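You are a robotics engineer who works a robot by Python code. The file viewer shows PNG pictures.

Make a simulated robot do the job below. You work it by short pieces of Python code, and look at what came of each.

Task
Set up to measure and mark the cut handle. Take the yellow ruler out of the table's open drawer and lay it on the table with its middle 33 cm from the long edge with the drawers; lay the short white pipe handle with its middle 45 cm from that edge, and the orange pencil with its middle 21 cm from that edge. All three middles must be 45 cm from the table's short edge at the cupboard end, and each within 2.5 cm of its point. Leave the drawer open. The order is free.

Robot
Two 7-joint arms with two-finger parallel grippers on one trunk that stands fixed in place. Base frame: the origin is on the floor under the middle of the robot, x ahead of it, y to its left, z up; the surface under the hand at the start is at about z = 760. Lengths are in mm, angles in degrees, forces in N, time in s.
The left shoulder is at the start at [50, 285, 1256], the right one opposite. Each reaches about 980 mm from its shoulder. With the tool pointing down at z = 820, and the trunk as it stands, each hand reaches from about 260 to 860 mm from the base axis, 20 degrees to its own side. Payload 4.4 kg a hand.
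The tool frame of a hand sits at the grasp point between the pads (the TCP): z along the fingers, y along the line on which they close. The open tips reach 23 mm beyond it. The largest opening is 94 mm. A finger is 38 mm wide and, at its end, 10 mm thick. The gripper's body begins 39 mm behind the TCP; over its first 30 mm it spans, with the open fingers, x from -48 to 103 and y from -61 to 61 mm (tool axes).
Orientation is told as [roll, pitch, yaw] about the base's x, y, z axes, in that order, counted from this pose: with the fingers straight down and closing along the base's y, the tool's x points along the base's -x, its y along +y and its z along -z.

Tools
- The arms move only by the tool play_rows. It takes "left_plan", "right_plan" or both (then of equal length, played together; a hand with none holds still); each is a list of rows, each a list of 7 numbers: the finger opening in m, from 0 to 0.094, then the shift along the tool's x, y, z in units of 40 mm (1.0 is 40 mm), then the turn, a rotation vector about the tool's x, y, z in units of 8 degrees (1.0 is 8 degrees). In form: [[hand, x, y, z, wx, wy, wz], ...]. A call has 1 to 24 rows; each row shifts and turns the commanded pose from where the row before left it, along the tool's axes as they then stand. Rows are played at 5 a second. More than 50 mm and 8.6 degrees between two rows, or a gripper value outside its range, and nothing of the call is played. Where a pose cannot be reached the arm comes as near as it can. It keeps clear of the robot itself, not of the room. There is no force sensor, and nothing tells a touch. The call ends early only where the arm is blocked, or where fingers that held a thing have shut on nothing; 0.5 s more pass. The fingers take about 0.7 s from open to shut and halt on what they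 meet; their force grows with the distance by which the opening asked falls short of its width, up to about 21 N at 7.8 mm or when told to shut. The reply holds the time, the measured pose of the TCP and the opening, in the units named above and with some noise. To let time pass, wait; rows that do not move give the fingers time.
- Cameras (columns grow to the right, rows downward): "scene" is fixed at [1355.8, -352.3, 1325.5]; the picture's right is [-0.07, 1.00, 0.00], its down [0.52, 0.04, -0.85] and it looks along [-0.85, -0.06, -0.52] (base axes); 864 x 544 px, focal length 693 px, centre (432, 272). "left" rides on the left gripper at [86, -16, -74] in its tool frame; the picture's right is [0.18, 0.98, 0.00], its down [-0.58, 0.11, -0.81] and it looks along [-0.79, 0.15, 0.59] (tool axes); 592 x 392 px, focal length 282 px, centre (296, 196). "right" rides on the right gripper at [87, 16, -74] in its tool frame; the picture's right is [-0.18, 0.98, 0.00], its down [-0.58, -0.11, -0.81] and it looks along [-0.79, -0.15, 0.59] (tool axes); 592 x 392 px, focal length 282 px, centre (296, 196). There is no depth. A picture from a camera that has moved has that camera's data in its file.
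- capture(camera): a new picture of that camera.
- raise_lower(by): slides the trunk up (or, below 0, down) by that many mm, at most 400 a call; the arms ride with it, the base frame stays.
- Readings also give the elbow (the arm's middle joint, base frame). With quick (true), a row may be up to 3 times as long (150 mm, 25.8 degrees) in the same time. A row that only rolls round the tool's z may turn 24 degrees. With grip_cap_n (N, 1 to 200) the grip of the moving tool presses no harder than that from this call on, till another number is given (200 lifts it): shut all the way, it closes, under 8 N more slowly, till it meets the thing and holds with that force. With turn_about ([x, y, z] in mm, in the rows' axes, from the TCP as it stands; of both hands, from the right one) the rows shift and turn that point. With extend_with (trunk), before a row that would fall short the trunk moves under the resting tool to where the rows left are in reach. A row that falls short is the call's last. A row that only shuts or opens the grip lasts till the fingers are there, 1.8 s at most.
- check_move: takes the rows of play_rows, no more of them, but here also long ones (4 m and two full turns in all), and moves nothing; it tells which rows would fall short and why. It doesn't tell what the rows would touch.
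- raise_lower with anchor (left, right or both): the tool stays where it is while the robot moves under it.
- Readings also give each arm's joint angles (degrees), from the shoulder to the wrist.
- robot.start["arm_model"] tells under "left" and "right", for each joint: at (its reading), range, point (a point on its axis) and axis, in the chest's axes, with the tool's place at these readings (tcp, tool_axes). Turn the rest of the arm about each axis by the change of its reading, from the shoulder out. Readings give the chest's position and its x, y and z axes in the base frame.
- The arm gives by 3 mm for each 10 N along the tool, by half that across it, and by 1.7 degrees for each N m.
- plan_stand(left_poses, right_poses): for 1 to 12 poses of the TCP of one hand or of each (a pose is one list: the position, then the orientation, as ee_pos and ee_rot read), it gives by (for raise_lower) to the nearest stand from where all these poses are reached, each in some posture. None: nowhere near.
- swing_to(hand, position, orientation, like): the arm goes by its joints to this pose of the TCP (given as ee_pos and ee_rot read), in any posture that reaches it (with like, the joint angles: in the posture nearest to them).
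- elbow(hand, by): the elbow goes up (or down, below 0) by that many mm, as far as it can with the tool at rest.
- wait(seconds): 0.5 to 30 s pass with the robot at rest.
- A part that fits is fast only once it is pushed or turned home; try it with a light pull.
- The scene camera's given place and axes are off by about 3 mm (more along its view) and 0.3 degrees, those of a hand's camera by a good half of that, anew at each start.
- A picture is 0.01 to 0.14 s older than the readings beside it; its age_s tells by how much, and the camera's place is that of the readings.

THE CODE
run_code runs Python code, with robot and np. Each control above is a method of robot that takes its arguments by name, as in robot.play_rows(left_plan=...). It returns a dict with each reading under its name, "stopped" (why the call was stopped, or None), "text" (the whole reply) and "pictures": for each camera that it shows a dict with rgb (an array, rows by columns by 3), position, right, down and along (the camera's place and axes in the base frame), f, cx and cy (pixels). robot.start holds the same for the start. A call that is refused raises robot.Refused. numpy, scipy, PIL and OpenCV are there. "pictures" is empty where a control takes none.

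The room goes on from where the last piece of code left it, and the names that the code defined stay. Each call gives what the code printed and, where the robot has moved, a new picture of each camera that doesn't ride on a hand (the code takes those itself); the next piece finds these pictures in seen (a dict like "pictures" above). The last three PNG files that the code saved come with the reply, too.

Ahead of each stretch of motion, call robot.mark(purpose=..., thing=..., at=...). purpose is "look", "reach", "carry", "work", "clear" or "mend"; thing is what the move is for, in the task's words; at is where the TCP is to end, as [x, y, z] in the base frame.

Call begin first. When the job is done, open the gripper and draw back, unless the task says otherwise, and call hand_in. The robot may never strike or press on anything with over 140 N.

Request:
begin()

```text
The code runs in /workdir/runs/start0.
clock: 0.0
left_ee_pos: [588.4, -38.0, 1079.2]
left_ee_rot: [0.0, 0.0, 0.0]
left_grip_width: 93.8
left_joint angles: [63.8, 3.4, -57.5, 85.7, 58.5, -115.2, 67.4]
left_elbow: [433.5, 291.9, 1081.6]
right_ee_pos: [287.3, -421.9, 989.8]
right_ee_rot: [0.0, 0.0, 0.0]
right_grip_width: 93.8
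right_joint angles: [-10.4, 109.1, -22.0, 143.7, 74.2, -55.6, 56.5]
right_elbow: [90.0, -684.0, 1382.8]
trunk travel left (down, up): [-336.0, 228.0]
chest position: [-0.0, -0.1, 1257.3]
chest axes: [[1.0, -0.0004, 0.0], [0.0004, 1.0, 0.0], [0.0, 0.0, 1.0]]
at 0 s; pictures: scene
```

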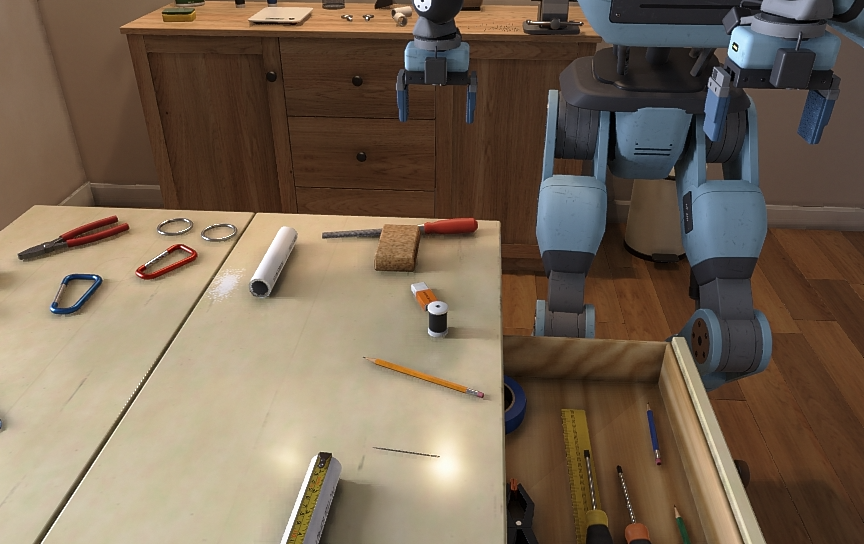

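```python
from PIL import Image
import json
print({k:v for k,v in robot.start.items() if k not in('pictures',)})
P={}
for c in ['scene','left','right']:
    r=robot.capture(camera=c)
    p=r['pictures'][c]; P[c]=p
    print(c,{k:v for k,v in p.items() if k!='rgb'})
    im=Image.fromarray(p['rgb']); im.resize((im.width*2,im.height*2),Image.LANCZOS).save(c+'.png')
```

```text
{'stopped': None, 'text': 'clock: 0.0\nleft_ee_pos: [588.4, -38.0, 1079.2]\nleft_ee_rot: [0.0, 0.0, 0.0]\nleft_grip_width: 93.8\nleft_joint angles: [63.8, 3.4, -57.5, 85.7, 58.5, -115.2, 67.4]\nleft_elbow: [433.5, 291.9, 1081.6]\nright_ee_pos: [287.3, -421.9, 989.8]\nright_ee_rot: [0.0, 0.0, 0.0]\nright_grip_width: 93.8\nright_joint angles: [-10.4, 109.1, -22.0, 143.7, 74.2, -55.6, 56.5]\nright_elbow: [90.0, -684.0, 1382.8]\ntrunk travel left (down, up): [-336.0, 228.0]\nchest position: [-0.0, -0.1, 1257.3]\nchest axes: [[1.0, -0.0004, 0.0], [0.0004, 1.0, 0.0], [0.0, 0.0, 1.0]]', 'clock': 0.0, 'left_ee_pos': [588.4, -38.0, 1079.2], 'left_ee_rot': [0.0, 0.0, 0.0], 'left_grip_width': 93.8, 'left_joint angles': [63.8, 3.4, -57.5, 85.7, 58.5, -115.2, 67.4], 'left_elbow': [433.5, 291.9, 1081.6], 'right_ee_pos': [287.3, -421.9, 989.8], 'right_ee_rot': [0.0, 0.0, 0.0], 'right_grip_width': 93.8, 'right_joint angles': [-10.4, 109.1, -22.0, 143.7, 74.2, -55.6, 56.5], 'right_elbow': [90.0, -684.0, 1382.8], 'trunk travel left (down, up)': [-336.0, 228.0], 'chest position': [-0.0, -0.1, 1257.3], 'chest axes': [[1.0, -0.0004, 0.0], [0.0004, 1.0, 0.0], [0.0, 0.0, 1.0]], 'arm_model': {'left': {'at': [63.83, 3.45, -57.55, 85.74, 58.48, -115.17, 67.37], 'range': [[-66.0, 170.0], [-23.0, 147.0], [-147.0, 147.0], [2.0, 144.0], [-164.0, 164.0], [-115.0, 115.0], [-172.0, 172.0]], 'point': [[50.0, 209.4, 0.0], [50.0, 285.0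, 0.0], [162.9, 292.6, -55.5], [431.9, 293.4, -175.7], [493.9, 188.9, -130.7], [588.6, -38.3, -15.1], [588.6, -38.3, -70.1]], 'axis': [[0.0, -1.0, 0.0], [0.441, 0.0, 0.8975], [-0.8959, -0.0601, 0.4402], [-0.3431, -0.5356, -0.7716], [-0.348, 0.8355, -0.4253], [-0.9231, -0.3845, 0.0], [0.0, 0.0, 1.0]], 'slides': [False, False, False, False, False, False, False], 'tcp': [588.6, -38.3, -177.1], 'tool_axes': [[-1.0, 0.0003, 0.0], [0.0003, 1.0, 0.0], [0.0, 0.0, -1.0]]}, 'right': {'at': [-10.4, 109.12, -22.03, 143.7, 74.16, -55.6, 56.55], 'range': [[-66.0, 170.0], [-23.0, 147.0], [-147.0, 147.0], [2.0, 144.0], [-164.0, 164.0], [-115.0, 115.0], [-172.0, 172.0]], 'point': [[50.0, -209.4, 0.0], [50.0, -285.0, 0.0], [57.4, -404.0, 40.6], [91.8, -684.3, 125.0], [164.3, -609.3, 48.2], [287.8, -421.9, -105.5], [287.8, -422.0, -160.5]], 'axis': [[0.0, -1.0, 0.0], [-0.9836, 0.0, 0.1804], [0.0591, -0.9448, 0.3222], [0.527, 0.3037, 0.7938], [0.4542, 0.6888, -0.5651], [0.8349, -0.5505, 0.0002], [0.0001, -0.0002, -1.0]], 'slides': [False, False, False, False, False, False, False], 'tcp': [287.8, -422.0, -267.5], 'tool_axes': [[-1.0, -0.001, -0.0001], [-0.001, 1.0, -0.0002], [0.0001, -0.0002, -1.0]]}}}
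scene {'position': array([1355.8, -352.3, 1325.5]), 'right': array([-0.0734,  0.9973,  0.    ]), 'down': array([ 0.5198,  0.0382, -0.8534]), 'along': array([-0.8511, -0.0626, -0.5212]), 'f': 693.1, 'cx': 432.0, 'cy': 272.0, 'age_s': 0.097}
left {'position': array([ 501.6,  -54.1, 1152. ]), 'right': array([-1.828e-01,  9.831e-01, -5.000e-04]), 'down': array([0.5811, 0.1084, 0.8066]), 'along': array([ 0.7931,  0.1472, -0.5911]), 'f': 281.8, 'cx': 296.0, 'cy': 196.0, 'age_s': 0.046}
right {'position': array([ 201. , -405.1, 1063.6]), 'right': array([1.836e-01, 9.830e-01, 1.000e-04]), 'down': array([ 0.5801, -0.1084,  0.8074]), 'along': array([ 0.7936, -0.1481, -0.5901]), 'f': 281.8, 'cx': 296.0, 'cy': 196.0, 'age_s': 0.028}
at 0 s; pictures: scene.png, left.png, right.png
```

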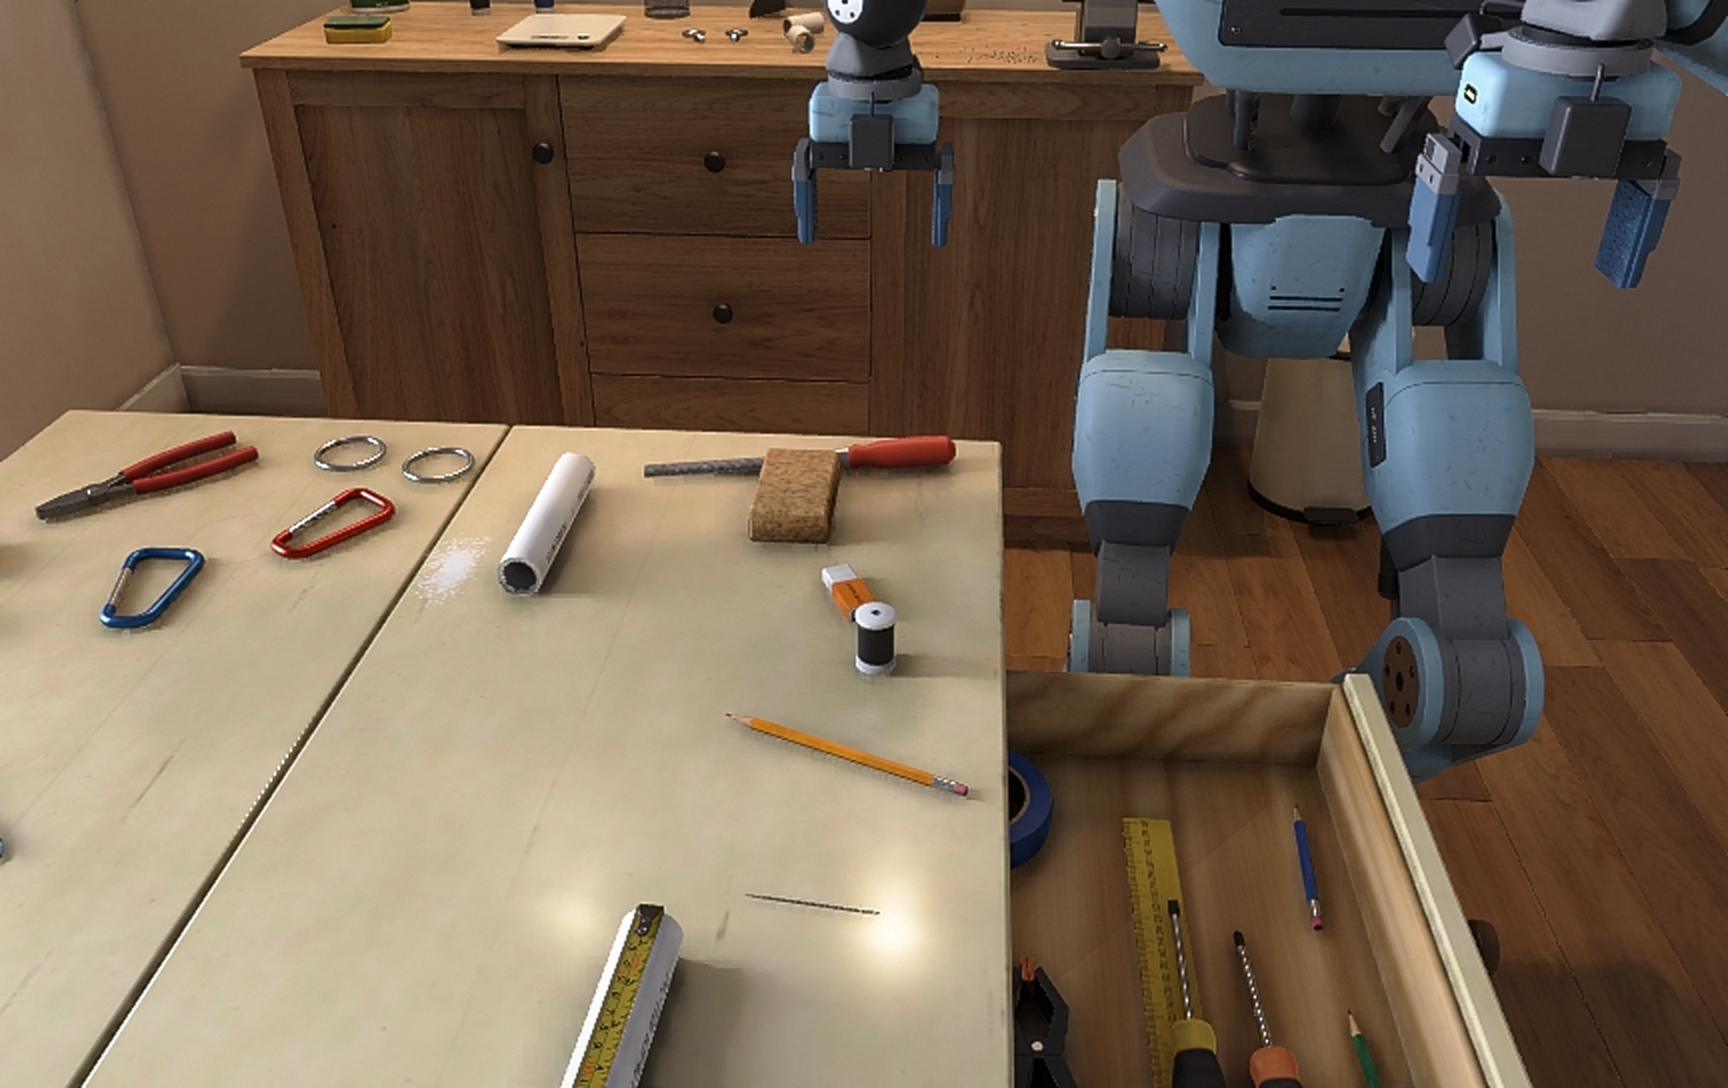

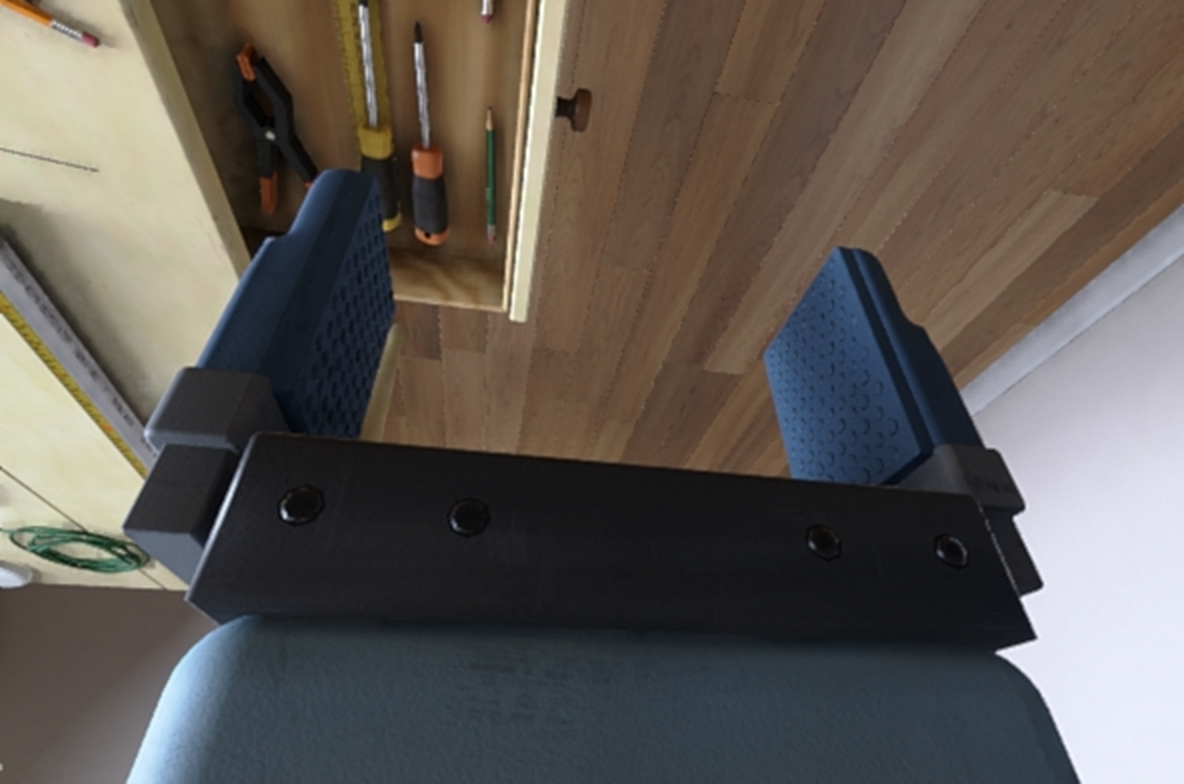

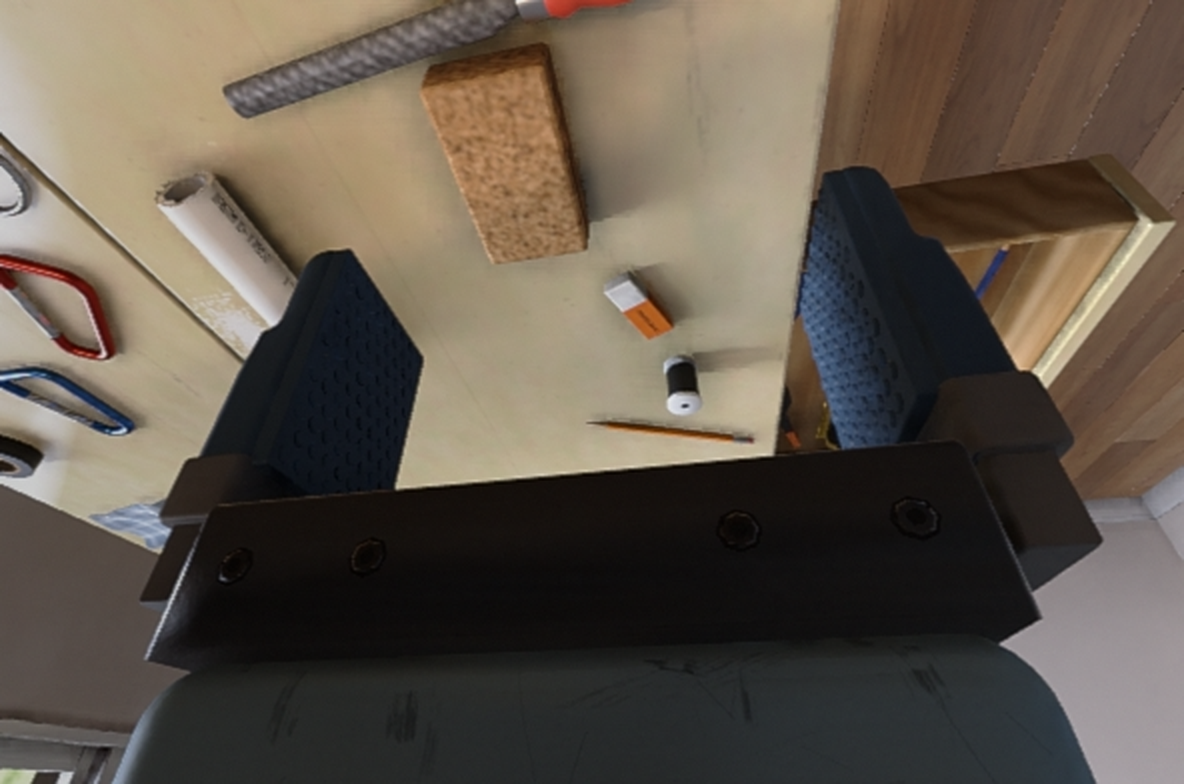

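```python
def ray(p,u,v):
    d=np.array(p['along'])+np.array(p['right'])*(u-p['cx'])/p['f']+np.array(p['down'])*(v-p['cy'])/p['f']
    return np.array(p['position'],float),d/np.linalg.norm(d)
def onz(p,u,v,z):
    o,d=ray(p,u,v); return o+d*(z-o[2])/d[2]
def proj(p,X):
    q=np.array(X,float)-p['position']; z=q@p['along']
    return np.array([p['cx']+p['f']*(q@p['right'])/z,p['cy']+p['f']*(q@p['down'])/z])
def tri(obs):
    A=np.zeros((3,3));b=np.zeros(3)
    for p,u,v in obs:
        o,d=ray(p,u,v);M=np.eye(3)-np.outer(d,d);A+=M;b+=M@o
    X=np.linalg.solve(A,b)
    return X,[np.round(proj(p,X)-[u,v],1) for p,u,v in obs]
from PIL import ImageDraw
def crop(p,box,s,name,gain=1.0,step=10):
    a=np.clip(p['rgb'].astype(float)*gain,0,255).astype('uint8')
    im=Image.fromarray(a).crop(box); im=im.resize((im.width*s,im.height*s),Image.BICUBIC)
    d=ImageDraw.Draw(im)
    for u in range((box[0]//step+1)*step,box[2],step):
        x=(u-box[0]+.5)*s; d.line([x,0,x,8],fill=(0,255,255)); d.text((x-8,10),str(u),fill=(0,255,255))
    for v in range((box[1]//step+1)*step,box[3],step):
        y=(v-box[1]+.5)*s; d.line([0,y,8,y],fill=(0,255,255)); d.text((10,y-5),str(v),fill=(0,255,255))
    im.save(name)
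np.set_printoptions(precision=1,suppress=True)
S=P['scene']
for n,uv in dict(corner=(499.5,221),edge_near=(505,543),farL=(35,205),seam=(255,212.5),pipe0=(260,290),pipe1=(288,235),pen0=(363,357),pen1=(484,396)).items():
    print(n,onz(S,*uv,760))
crop(S,(490,330,770,544),5,'a.png',1.8)
crop(P['left'],(80,0,320,180),6,'b.png',1.5)
crop(S,(200,200,520,420),5,'c.png')
```

```text
corner [ 249.9 -313.2  760. ]
edge_near [ 922.1 -314.3  760. ]
farL [  248.1 -1174.1   760. ]
seam [ 248.7 -757.   760. ]
pipe0 [ 503. -674.  760.]
pipe1 [ 329.1 -675.5  760. ]
pen0 [ 651.  -494.3  760. ]
pen1 [ 715.  -336.3  760. ]
at 0 s; pictures: a.png, b.png, c.png
```

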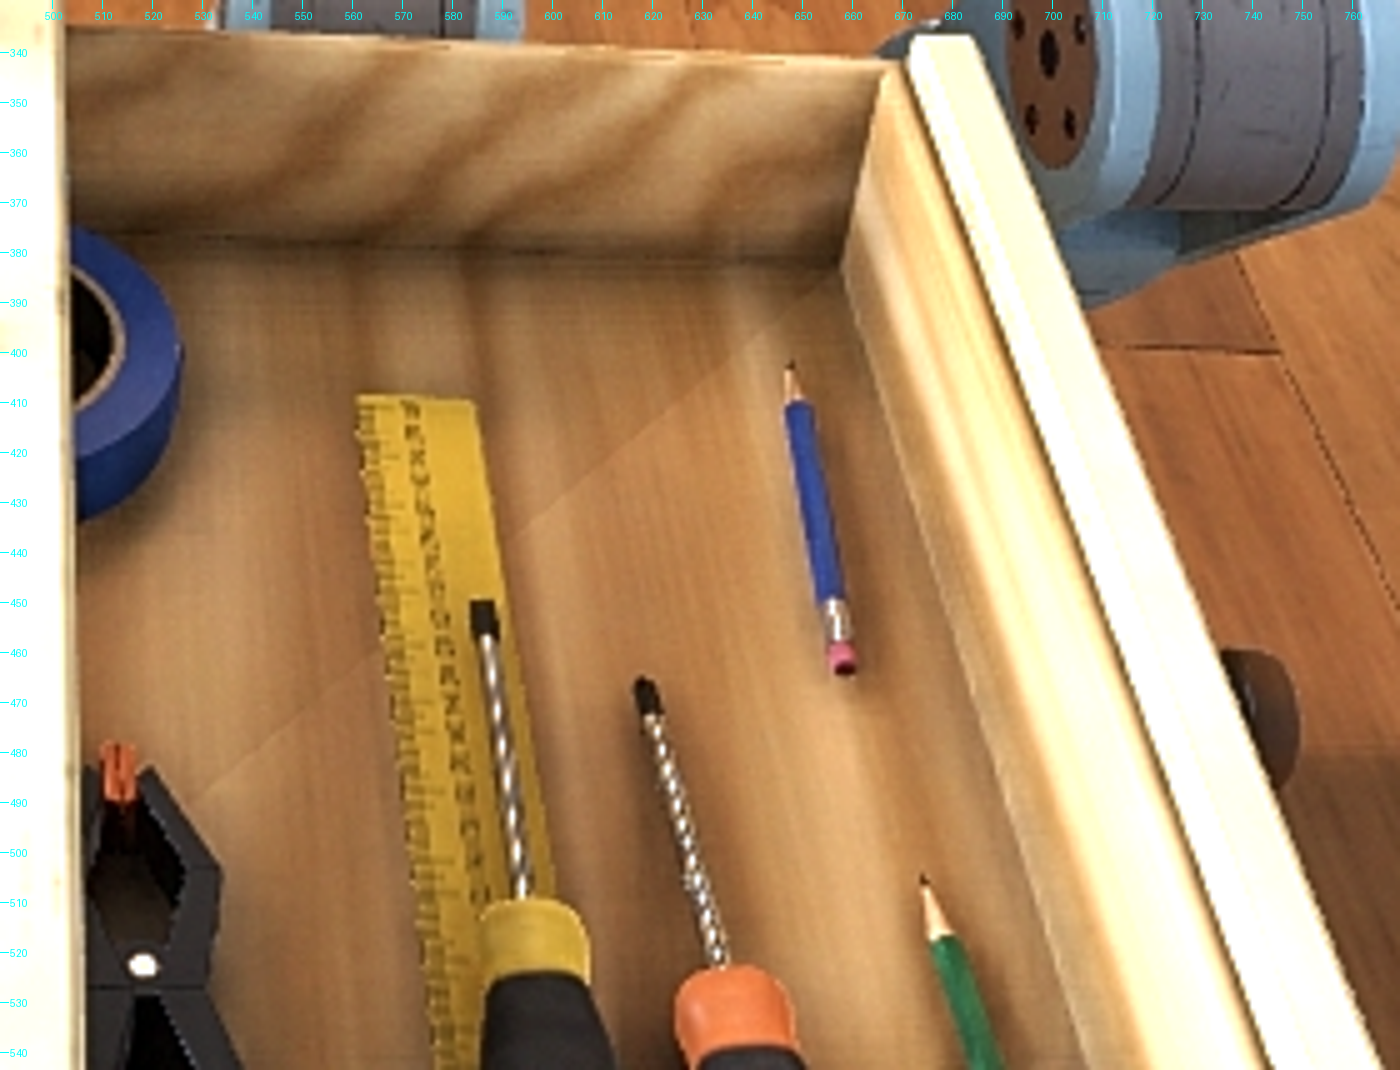

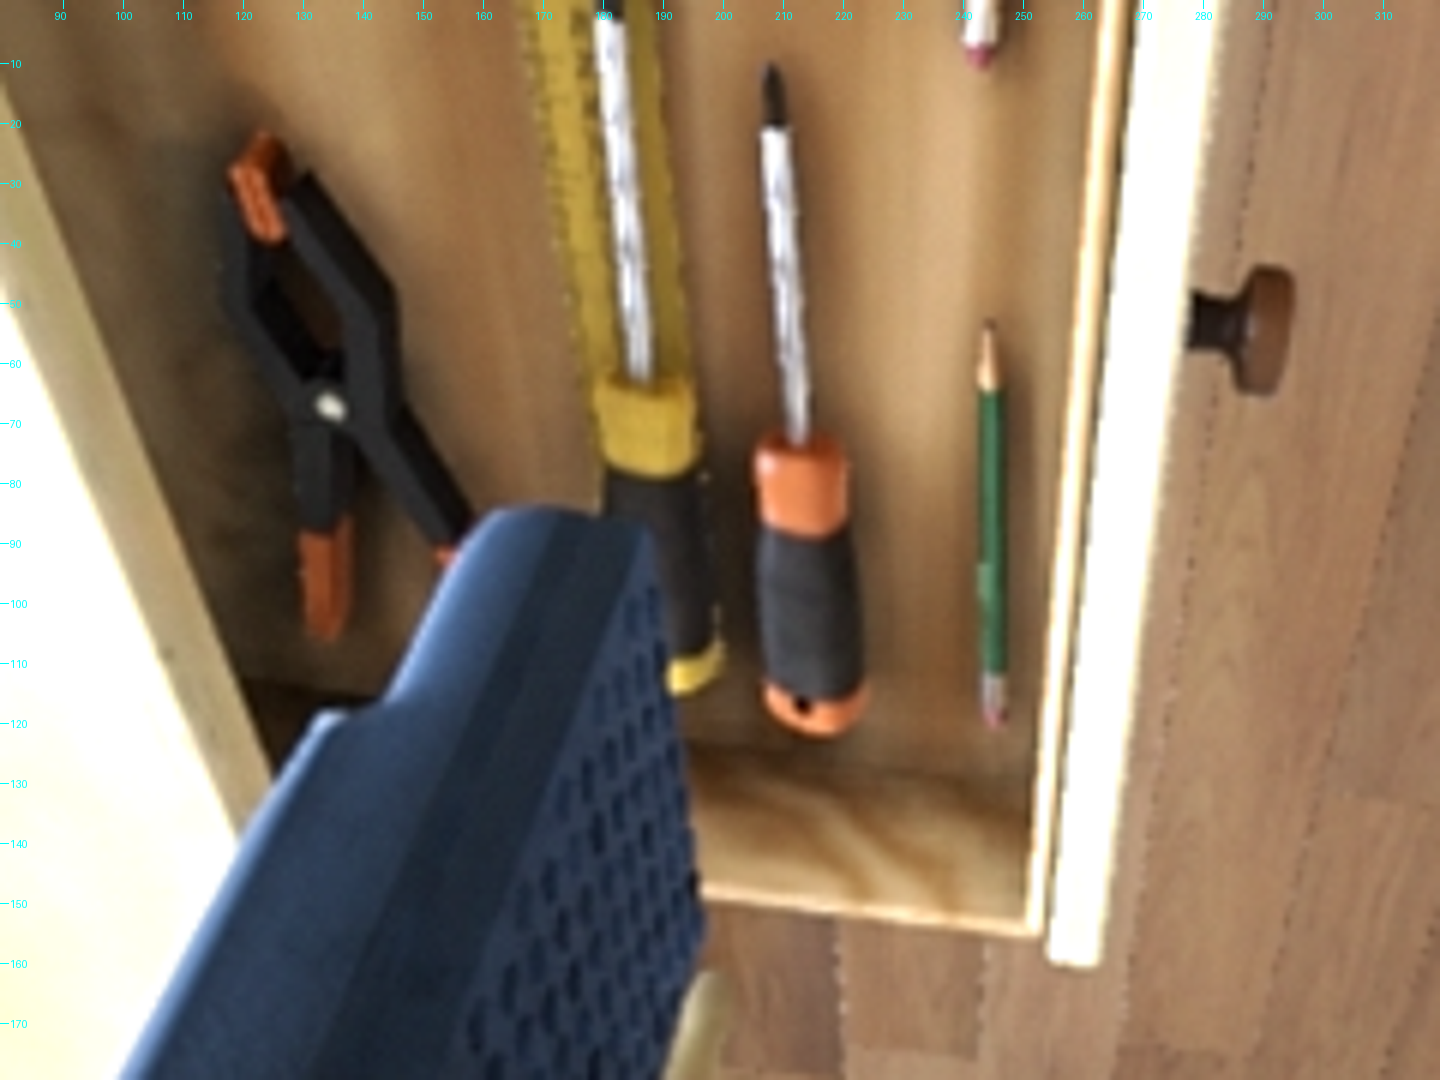

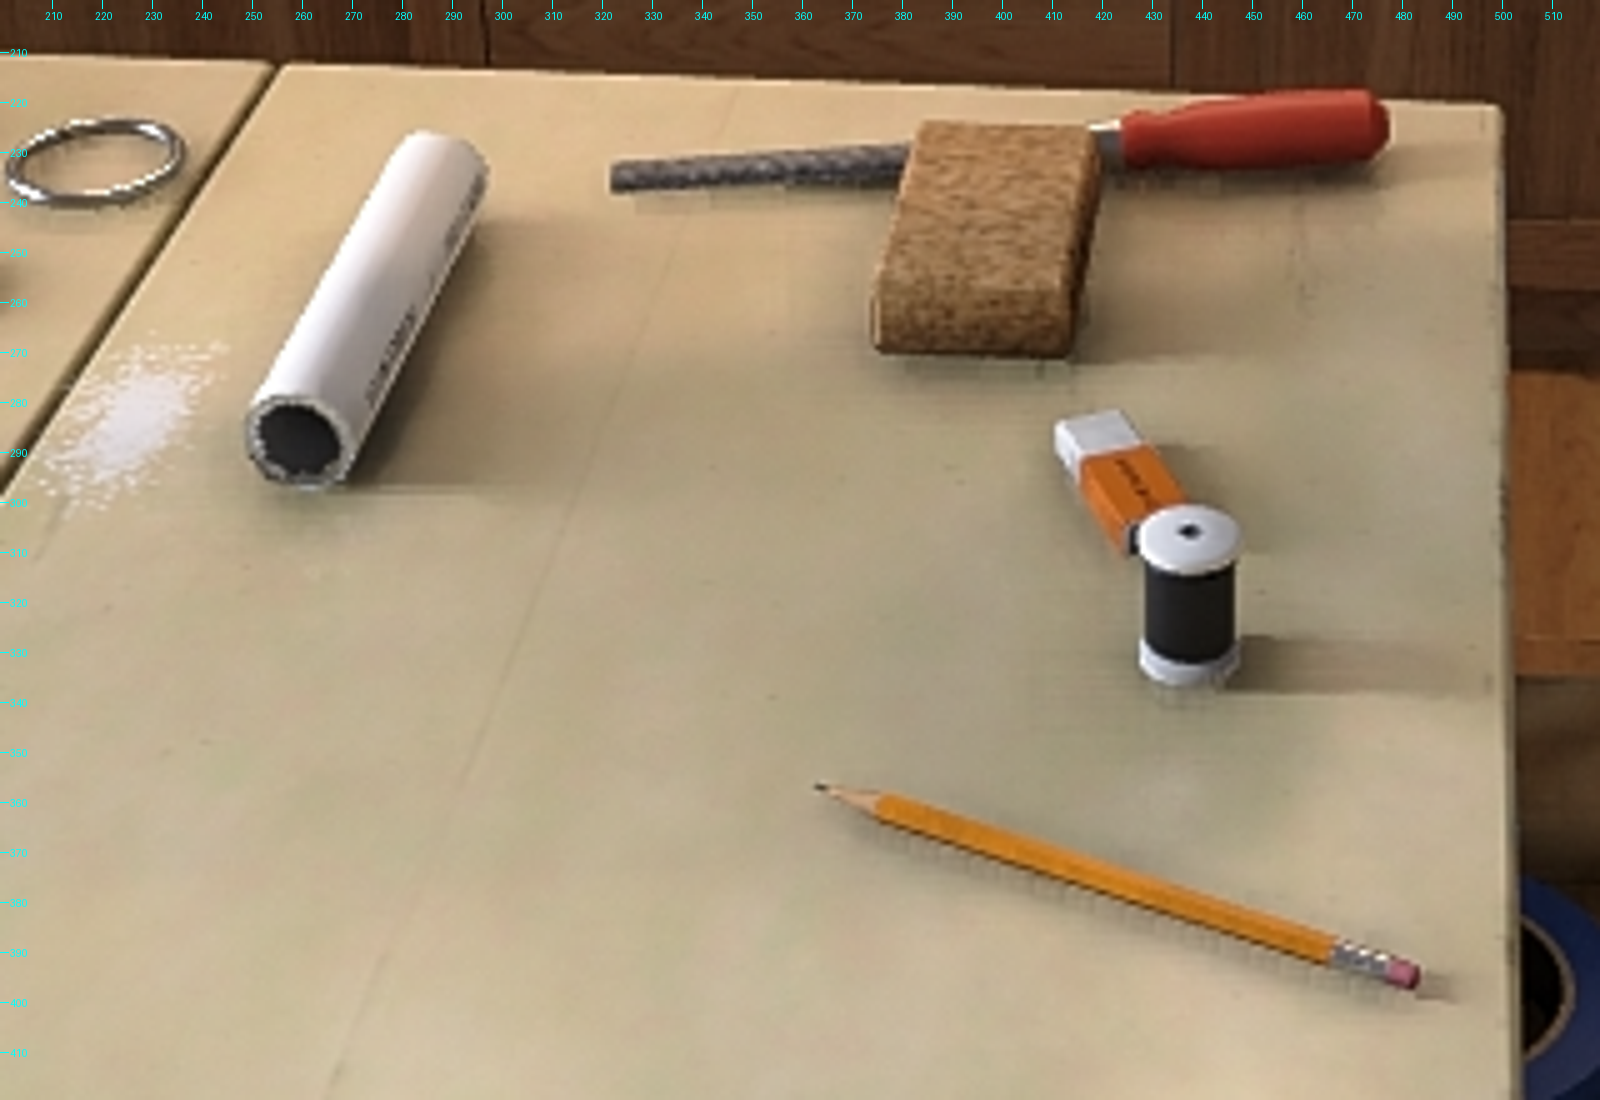

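```python
L=P['left'];R=P['right']
T={'pen eraser':[(S,482.5,394.7),(L,48,21),(R,376,219.5)],
'pen tip':[(S,362.5,357),(R,293.5,211)],
'spool':[(S,437,305.7),(R,342,202.5)],
'needle':[(S,439.5,456),(L,49,85)],
'osd tip':[(S,618,465.5),(L,208,10)],
'green tip':[(S,674.3,504.5),(L,244.3,53)],
'blue er':[(S,658,462),(L,242.5,9.5)],
'clamp piv':[(S,518,522.5),(L,134.5,67)],
'ysd neck':[(S,594,511),(L,186.3,63)],
'osd neck':[(S,633.5,524),(L,212.3,73.5)],
'ysd blackend':[(S,586.5,456.5),(L,181,3)],
'osd blackend':[(S,619.7,472.5),(L,208.5,21)],
'front corner':[(S,684,336.5),(R,587,110)],
'file end':[(S,322,234),(R,117,52)],
}
for k,v in T.items(): print(k,*tri(v))
crop(R,(0,0,300,200),5,'a.png',1.2)
crop(R,(280,60,592,260),5,'b.png',1.2)
crop(L,(0,0,220,310),4,'c.png',1.0)
```

```text
pen eraser [ 714.6 -336.2  761.9] [array([ 1.7, -0.1]), array([-0.8,  0.7]), array([-0.7, -0.5])]
pen tip [ 654.  -494.5  762.4] [array([-0.1, -0. ]), array([ 0.1, -0. ])]
spool [ 585.6 -401.4  801. ] [array([0.6, 0. ]), array([-0.5,  0.1])]
needle [ 815.3 -383.1  758.6] [array([0.7, 0.5]), array([-0.8, -0.1])]
osd tip [ 710.1 -159.   649.2] [array([1.1, 0.4]), array([-0.8, -0.4])]
green tip [ 768.1 -100.2  649.4] [array([1.7, 0.4]), array([-1. , -0.5])]
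blue er [ 699.4 -105.6  648.3] [array([1.5, 0.4]), array([-1.1, -0.6])]
clamp piv [ 821.6 -291.5  665.4] [array([1.1, 0.5]), array([-0.8, -0.3])]
ysd neck [ 797.5 -200.8  663.5] [array([2.2, 0.8]), array([-1.5, -0.6])]
osd neck [ 810.7 -156.9  661.2] [array([2.6, 0.8]), array([-1.5, -0.7])]
ysd blackend [ 704.7 -198.5  656.2] [array([1.6, 0.6]), array([-1.4, -0.7])]
osd blackend [ 724.8 -159.   652.2] [array([1.5, 0.5]), array([-1.1, -0.6])]
front corner [525.  -46.2 726.1] [array([ 1.8, -1.2]), array([-2.8, -0.3])]
file end [ 316.5 -620.8  758.6] [array([-0.9, -0.6]), array([ 1.8, -0.7])]
at 0 s; pictures: a.png, b.png, c.png
```

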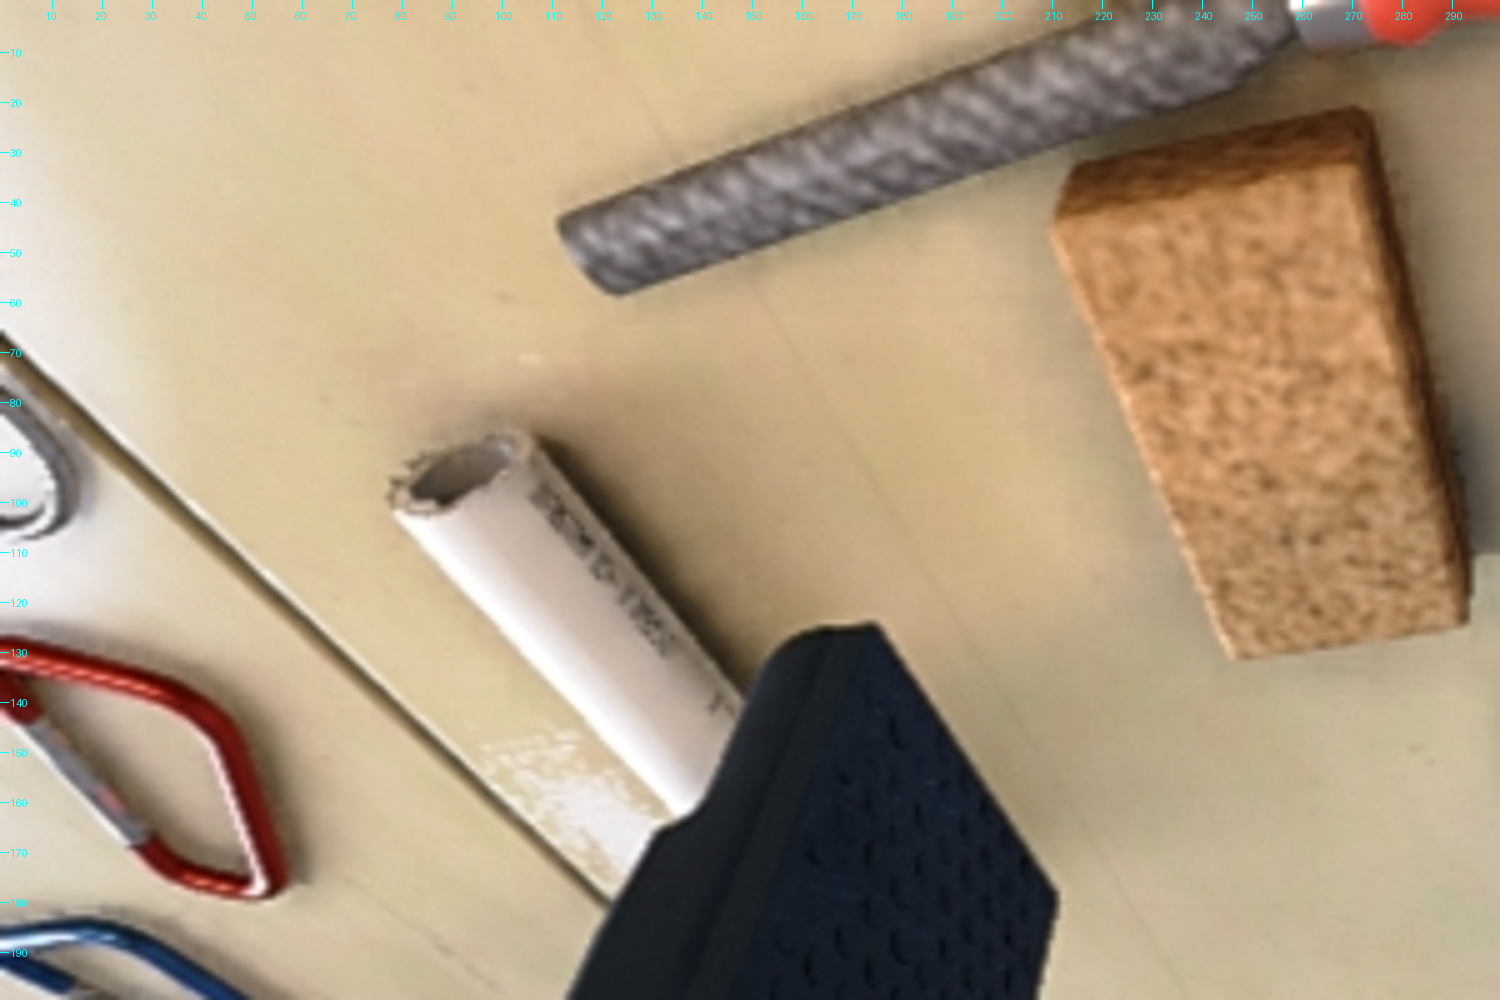

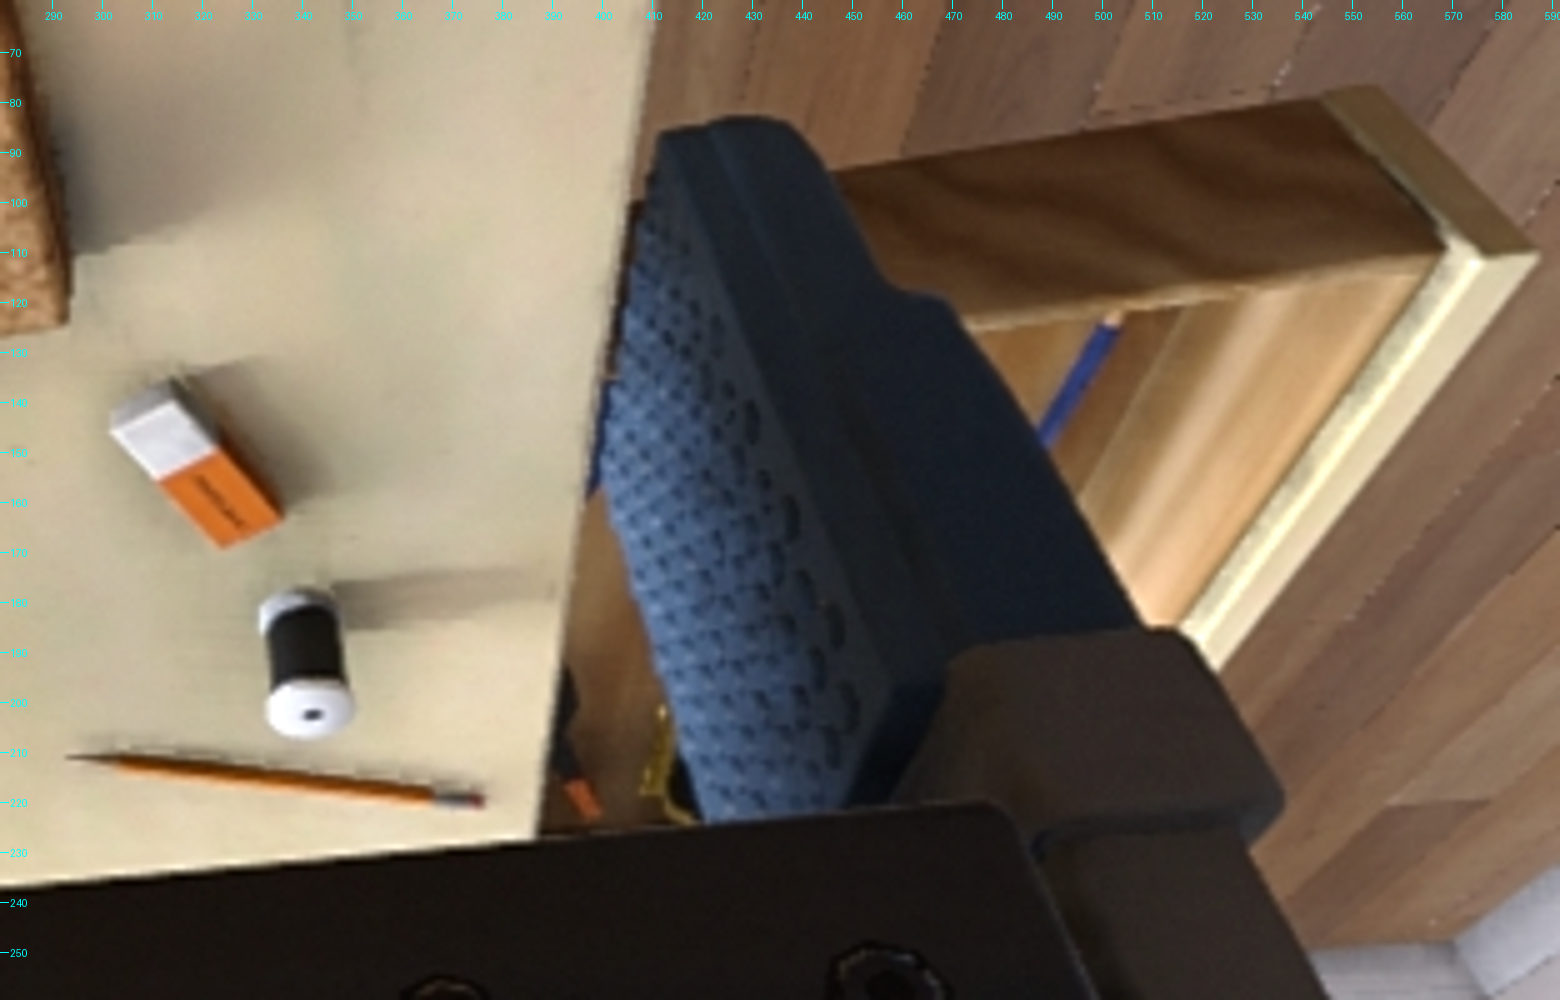

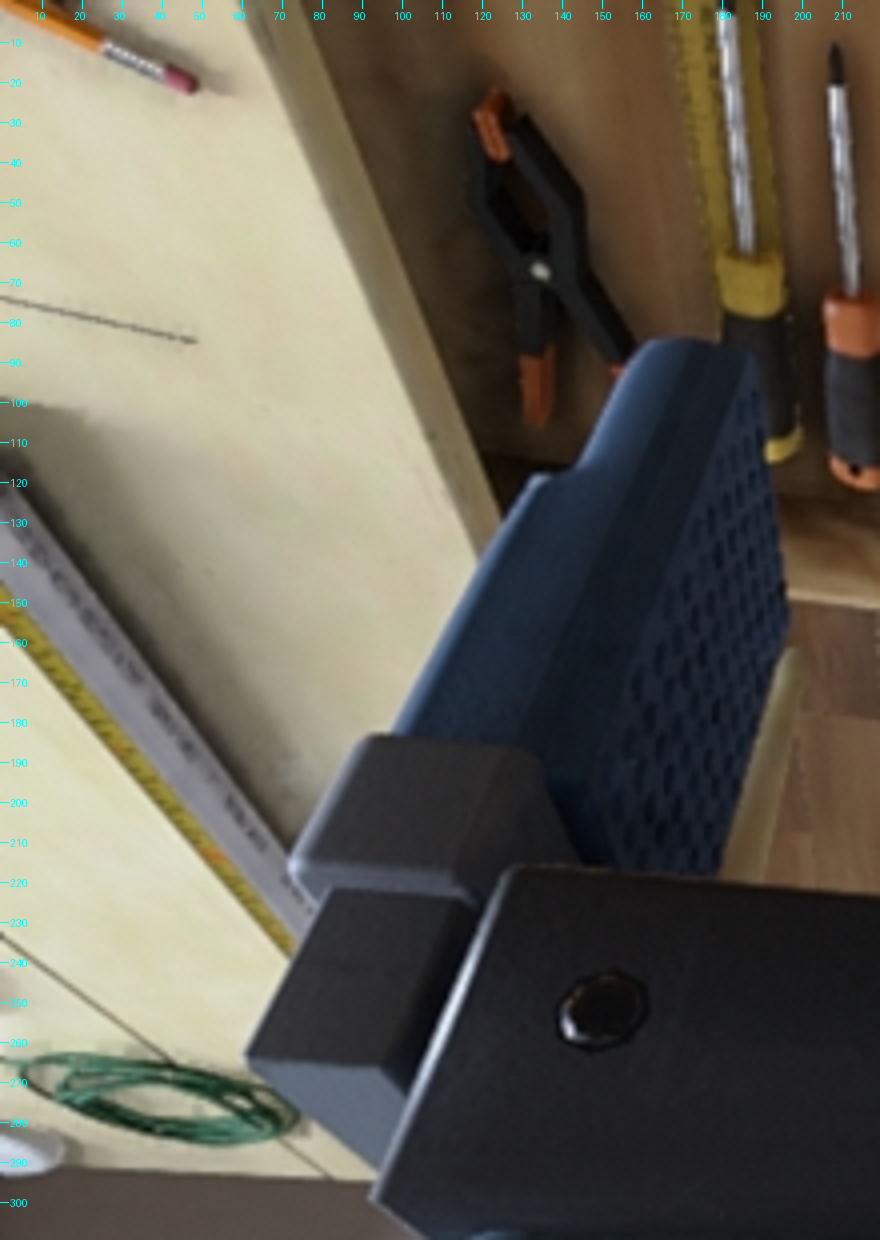

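```python
import cv2
def ortho(p,xr,yr,z,s,name=None,gain=1.0,grid=50,marks=()):
    xs=np.arange(xr[0],xr[1],1/s); ys=np.arange(yr[0],yr[1],1/s)
    Y,X=np.meshgrid(ys,xs)
    Q=np.stack([X,Y,np.full_like(X,z)],-1)-p['position']
    zz=Q@p['along']
    U=(p['cx']+p['f']*(Q@p['right'])/zz).astype('float32');V=(p['cy']+p['f']*(Q@p['down'])/zz).astype('float32')
    U[zz<=0]=-10
    a=cv2.remap(p['rgb'],U,V,cv2.INTER_CUBIC)
    a=np.clip(a.astype(float)*gain,0,255).astype('uint8')
    im=Image.fromarray(a);d=ImageDraw.Draw(im,'RGBA')
    for x in range(int(np.ceil(xr[0]/grid)*grid),int(xr[1]),grid):
        d.line([0,(x-xr[0])*s,im.width,(x-xr[0])*s],fill=(0,255,255,70));d.text((2,(x-xr[0])*s),str(x),fill=(0,255,255))
    for y in range(int(np.ceil(yr[0]/grid)*grid),int(yr[1]),grid):
        d.line([(y-yr[0])*s,0,(y-yr[0])*s,im.height],fill=(0,255,255,70));d.text(((y-yr[0])*s,2),str(y),fill=(0,255,255))
    for m in marks:
        u,v=(m[1]-yr[0])*s,(m[0]-xr[0])*s; r=(m[2] if len(m)>2 else 2)*s
        d.ellipse([u-r,v-r,u+r,v+r],outline=(255,0,0))
    if name: im.save(name)
    return im
ortho(S,(220,950),(-1000,-290),759,1.6,'a.png',marks=[(700,-644,25),(700,-764,25),(700,-524,25)])
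a=ortho(S,(500,1000),(-350,-30),648,2.4,gain=1.6);b=ortho(L,(500,1000),(-350,-30),648,2.4,gain=1.4)
im=Image.new('RGB',(a.width*2,a.height));im.paste(a,(0,0));im.paste(b,(a.width,0));im.save('b.png')
print(onz(S,561,408.7,648),onz(S,584,409.3,648),onz(S,575.5,543,648),onz(S,600,508,648))
print('ruler far',onz(R,407.5,218,648))
print('ysd end',onz(L,194,114,661),'osd end',onz(L,215,121,659))
print('pipe',onz(S,259,287.7,775),onz(R,91.5,94,775),onz(S,261,297,759),onz(S,249,287,775),onz(S,269.3,288,775))
print('drawer inner',onz(S,657.5,382,646),onz(S,666,343,716),onz(L,250,154,716))
```

```text
[ 606.8 -224.   648. ] [ 605.7 -191.6  648. ] [ 830.3 -226.4  648. ] [ 778.4 -191.9  648. ]
ruler far [ 919.8 -221.8  648. ]
ysd end [ 912.  -196.9  661. ] osd end [ 924.4 -154.6  659. ]
pipe [ 519.7 -668.7  775. ] [ 348.3 -674.   775. ] [ 520.1 -667.7  759. ] [ 518.9 -683.9  775. ] [ 519.3 -653.4  775. ]
drawer inner [535.7 -75.  646. ] [532.  -73.9 716. ] [953.  -72.1 716. ]
at 0 s; pictures: a.png, b.png
```

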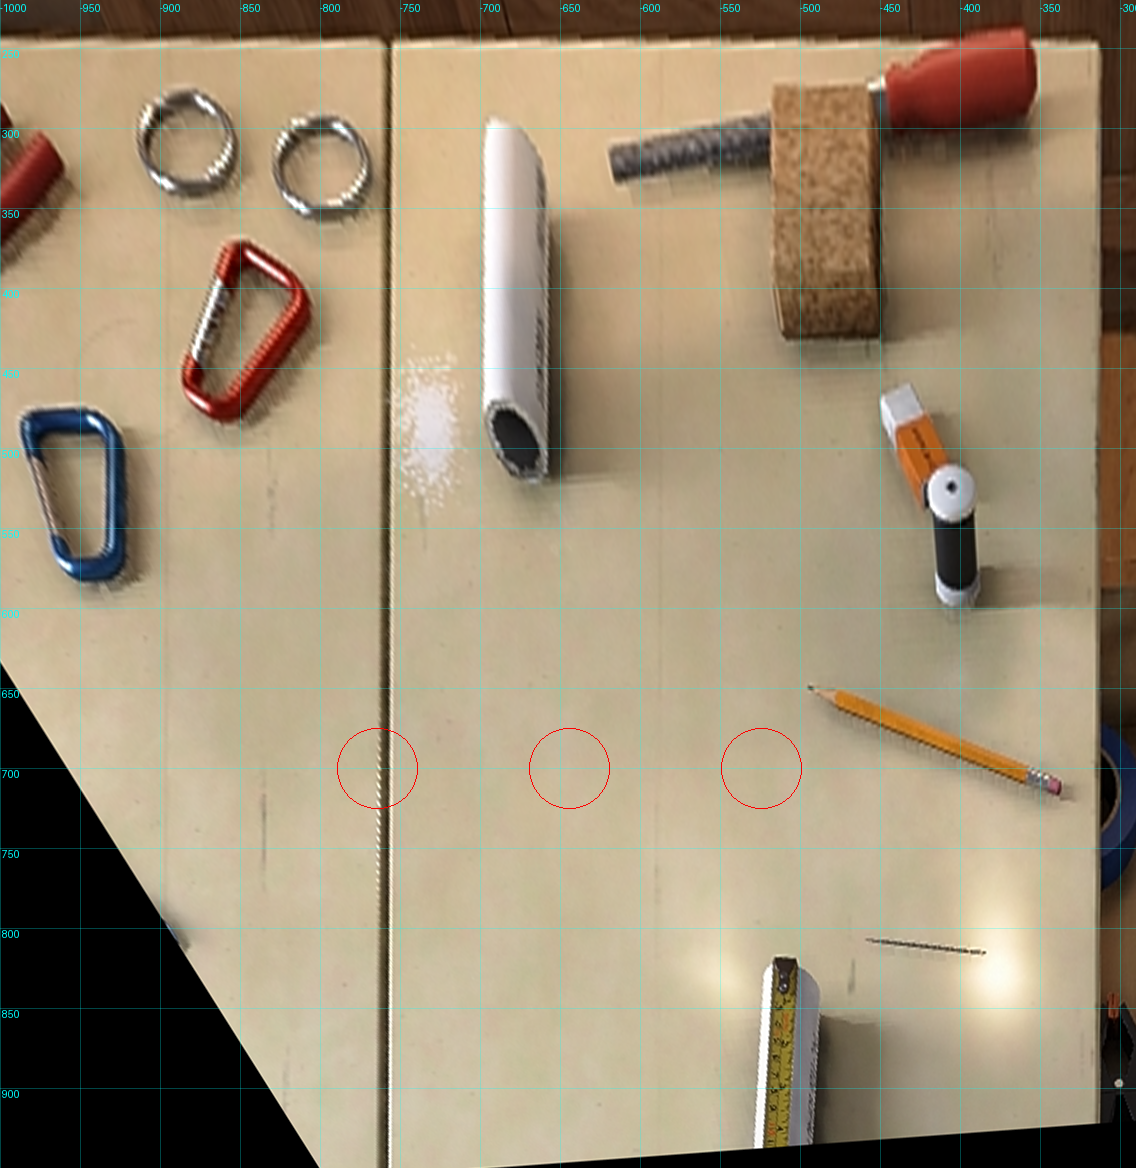

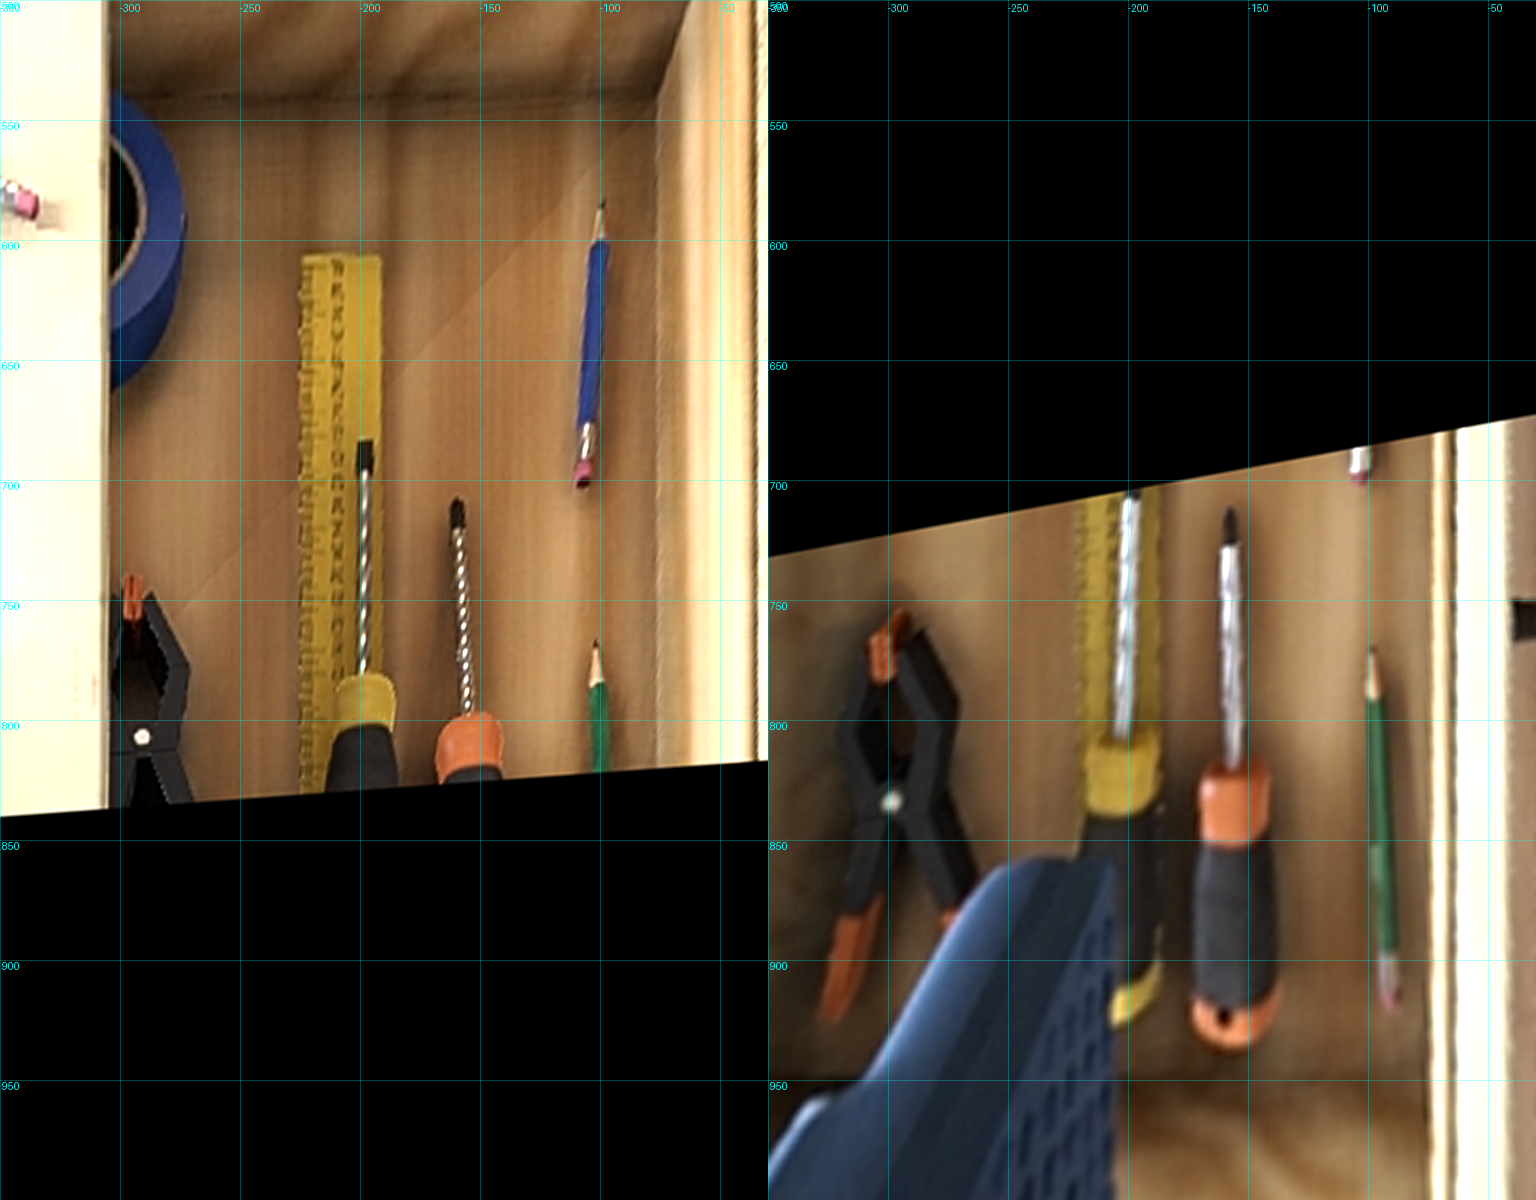

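```python
from scipy.spatial.transform import Rotation as Rot, Slerp
R0=np.diag([-1.,1,-1])
def RM(rpy): return Rot.from_euler('xyz',rpy,degrees=True).as_matrix()@R0
def onplane(p,u,v,n,c):
    o,d=ray(p,u,v); n=np.array(n,float); return o+d*(c-o@n)/(d@n)
tcp=np.array(robot.start['right_ee_pos'])
for uv in [(175,124.5),(211,180),(197,243),(135,228)]:
    print('finger -y',onplane(R,*uv,[0,1,0],tcp[1]-47)-tcp)
for uv in [(411.5,86.5),(399,155),(420,223),(452,219)]:
    print('finger +y',onplane(R,*uv,[0,1,0],tcp[1]+47)-tcp)
print('clamp handle',onz(R,398,222,660),onz(R,399.5,221,660),onz(R,396.5,215.5,660),onz(L,158,86,648),onz(L,155,91,662),onz(L,134,105,662),onz(L,145.5,49,647),onz(S,533.5,505,664))
crop(R,(370,180,450,240),16,'a.png',2.5,5)
crop(S,(385,0,495,135),8,'b.png',1.3)
crop(S,(690,0,864,150),7,'c.png',1.3)
for nm,ps in dict(pipe=[434,-671,785,0,0,0],pipeT=[698,-762,785,0,0,0],pipeT2=[680,-762,785,0,0,0],sd=[830,-200,672,0,0,0],sd2=[800,-200,672,0,0,0],ru=[762,-208,669,0,0,0]).items():
    print(nm,robot.plan_stand(right_poses=[ps])['text'])
for ps in [[775,-200,675,0,-20,0],[775,-200,675,0,30,180],[750,-200,675,0,-20,0],[775,-200,675,-15,-20,0],[640,-208,669,0,0,0]]:
    print(ps,robot.plan_stand(left_poses=[ps])['text'])
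```

```text
finger -y [-19.6 -47.  -19.7]
finger -y [ 16.3 -47.  -18.7]
finger -y [ 16.7 -47.   17. ]
finger -y [-19.6 -47.   29.8]
finger +y [-20.9  47.  -18.1]
finger +y [ 17.   47.  -20.3]
finger +y [16.2 47.  17.3]
finger +y [-12.8  47.   32.9]
clamp handle [ 916.2 -250.3  660. ] [ 911.4 -246.8  660. ] [ 880.4 -257.8  660. ] [ 866.5 -263.6  648. ] [ 868.8 -265.8  662. ] [ 910.6 -314.8  662. ] [ 794.9 -271.   647. ] [ 793.3 -273.5  664. ]
pipe by: 0.0
pipeT by: None
pipeT2 by: None
sd by: None
sd2 by: -300.0
ru by: -300.0
[775, -200, 675, 0, -20, 0] by: None
[775, -200, 675, 0, 30, 180] by: None
[750, -200, 675, 0, -20, 0] by: None
[775, -200, 675, -15, -20, 0] by: None
[640, -208, 669, 0, 0, 0] by: -300.0
at 0 s; pictures: scene, a.png, b.png, c.png
```

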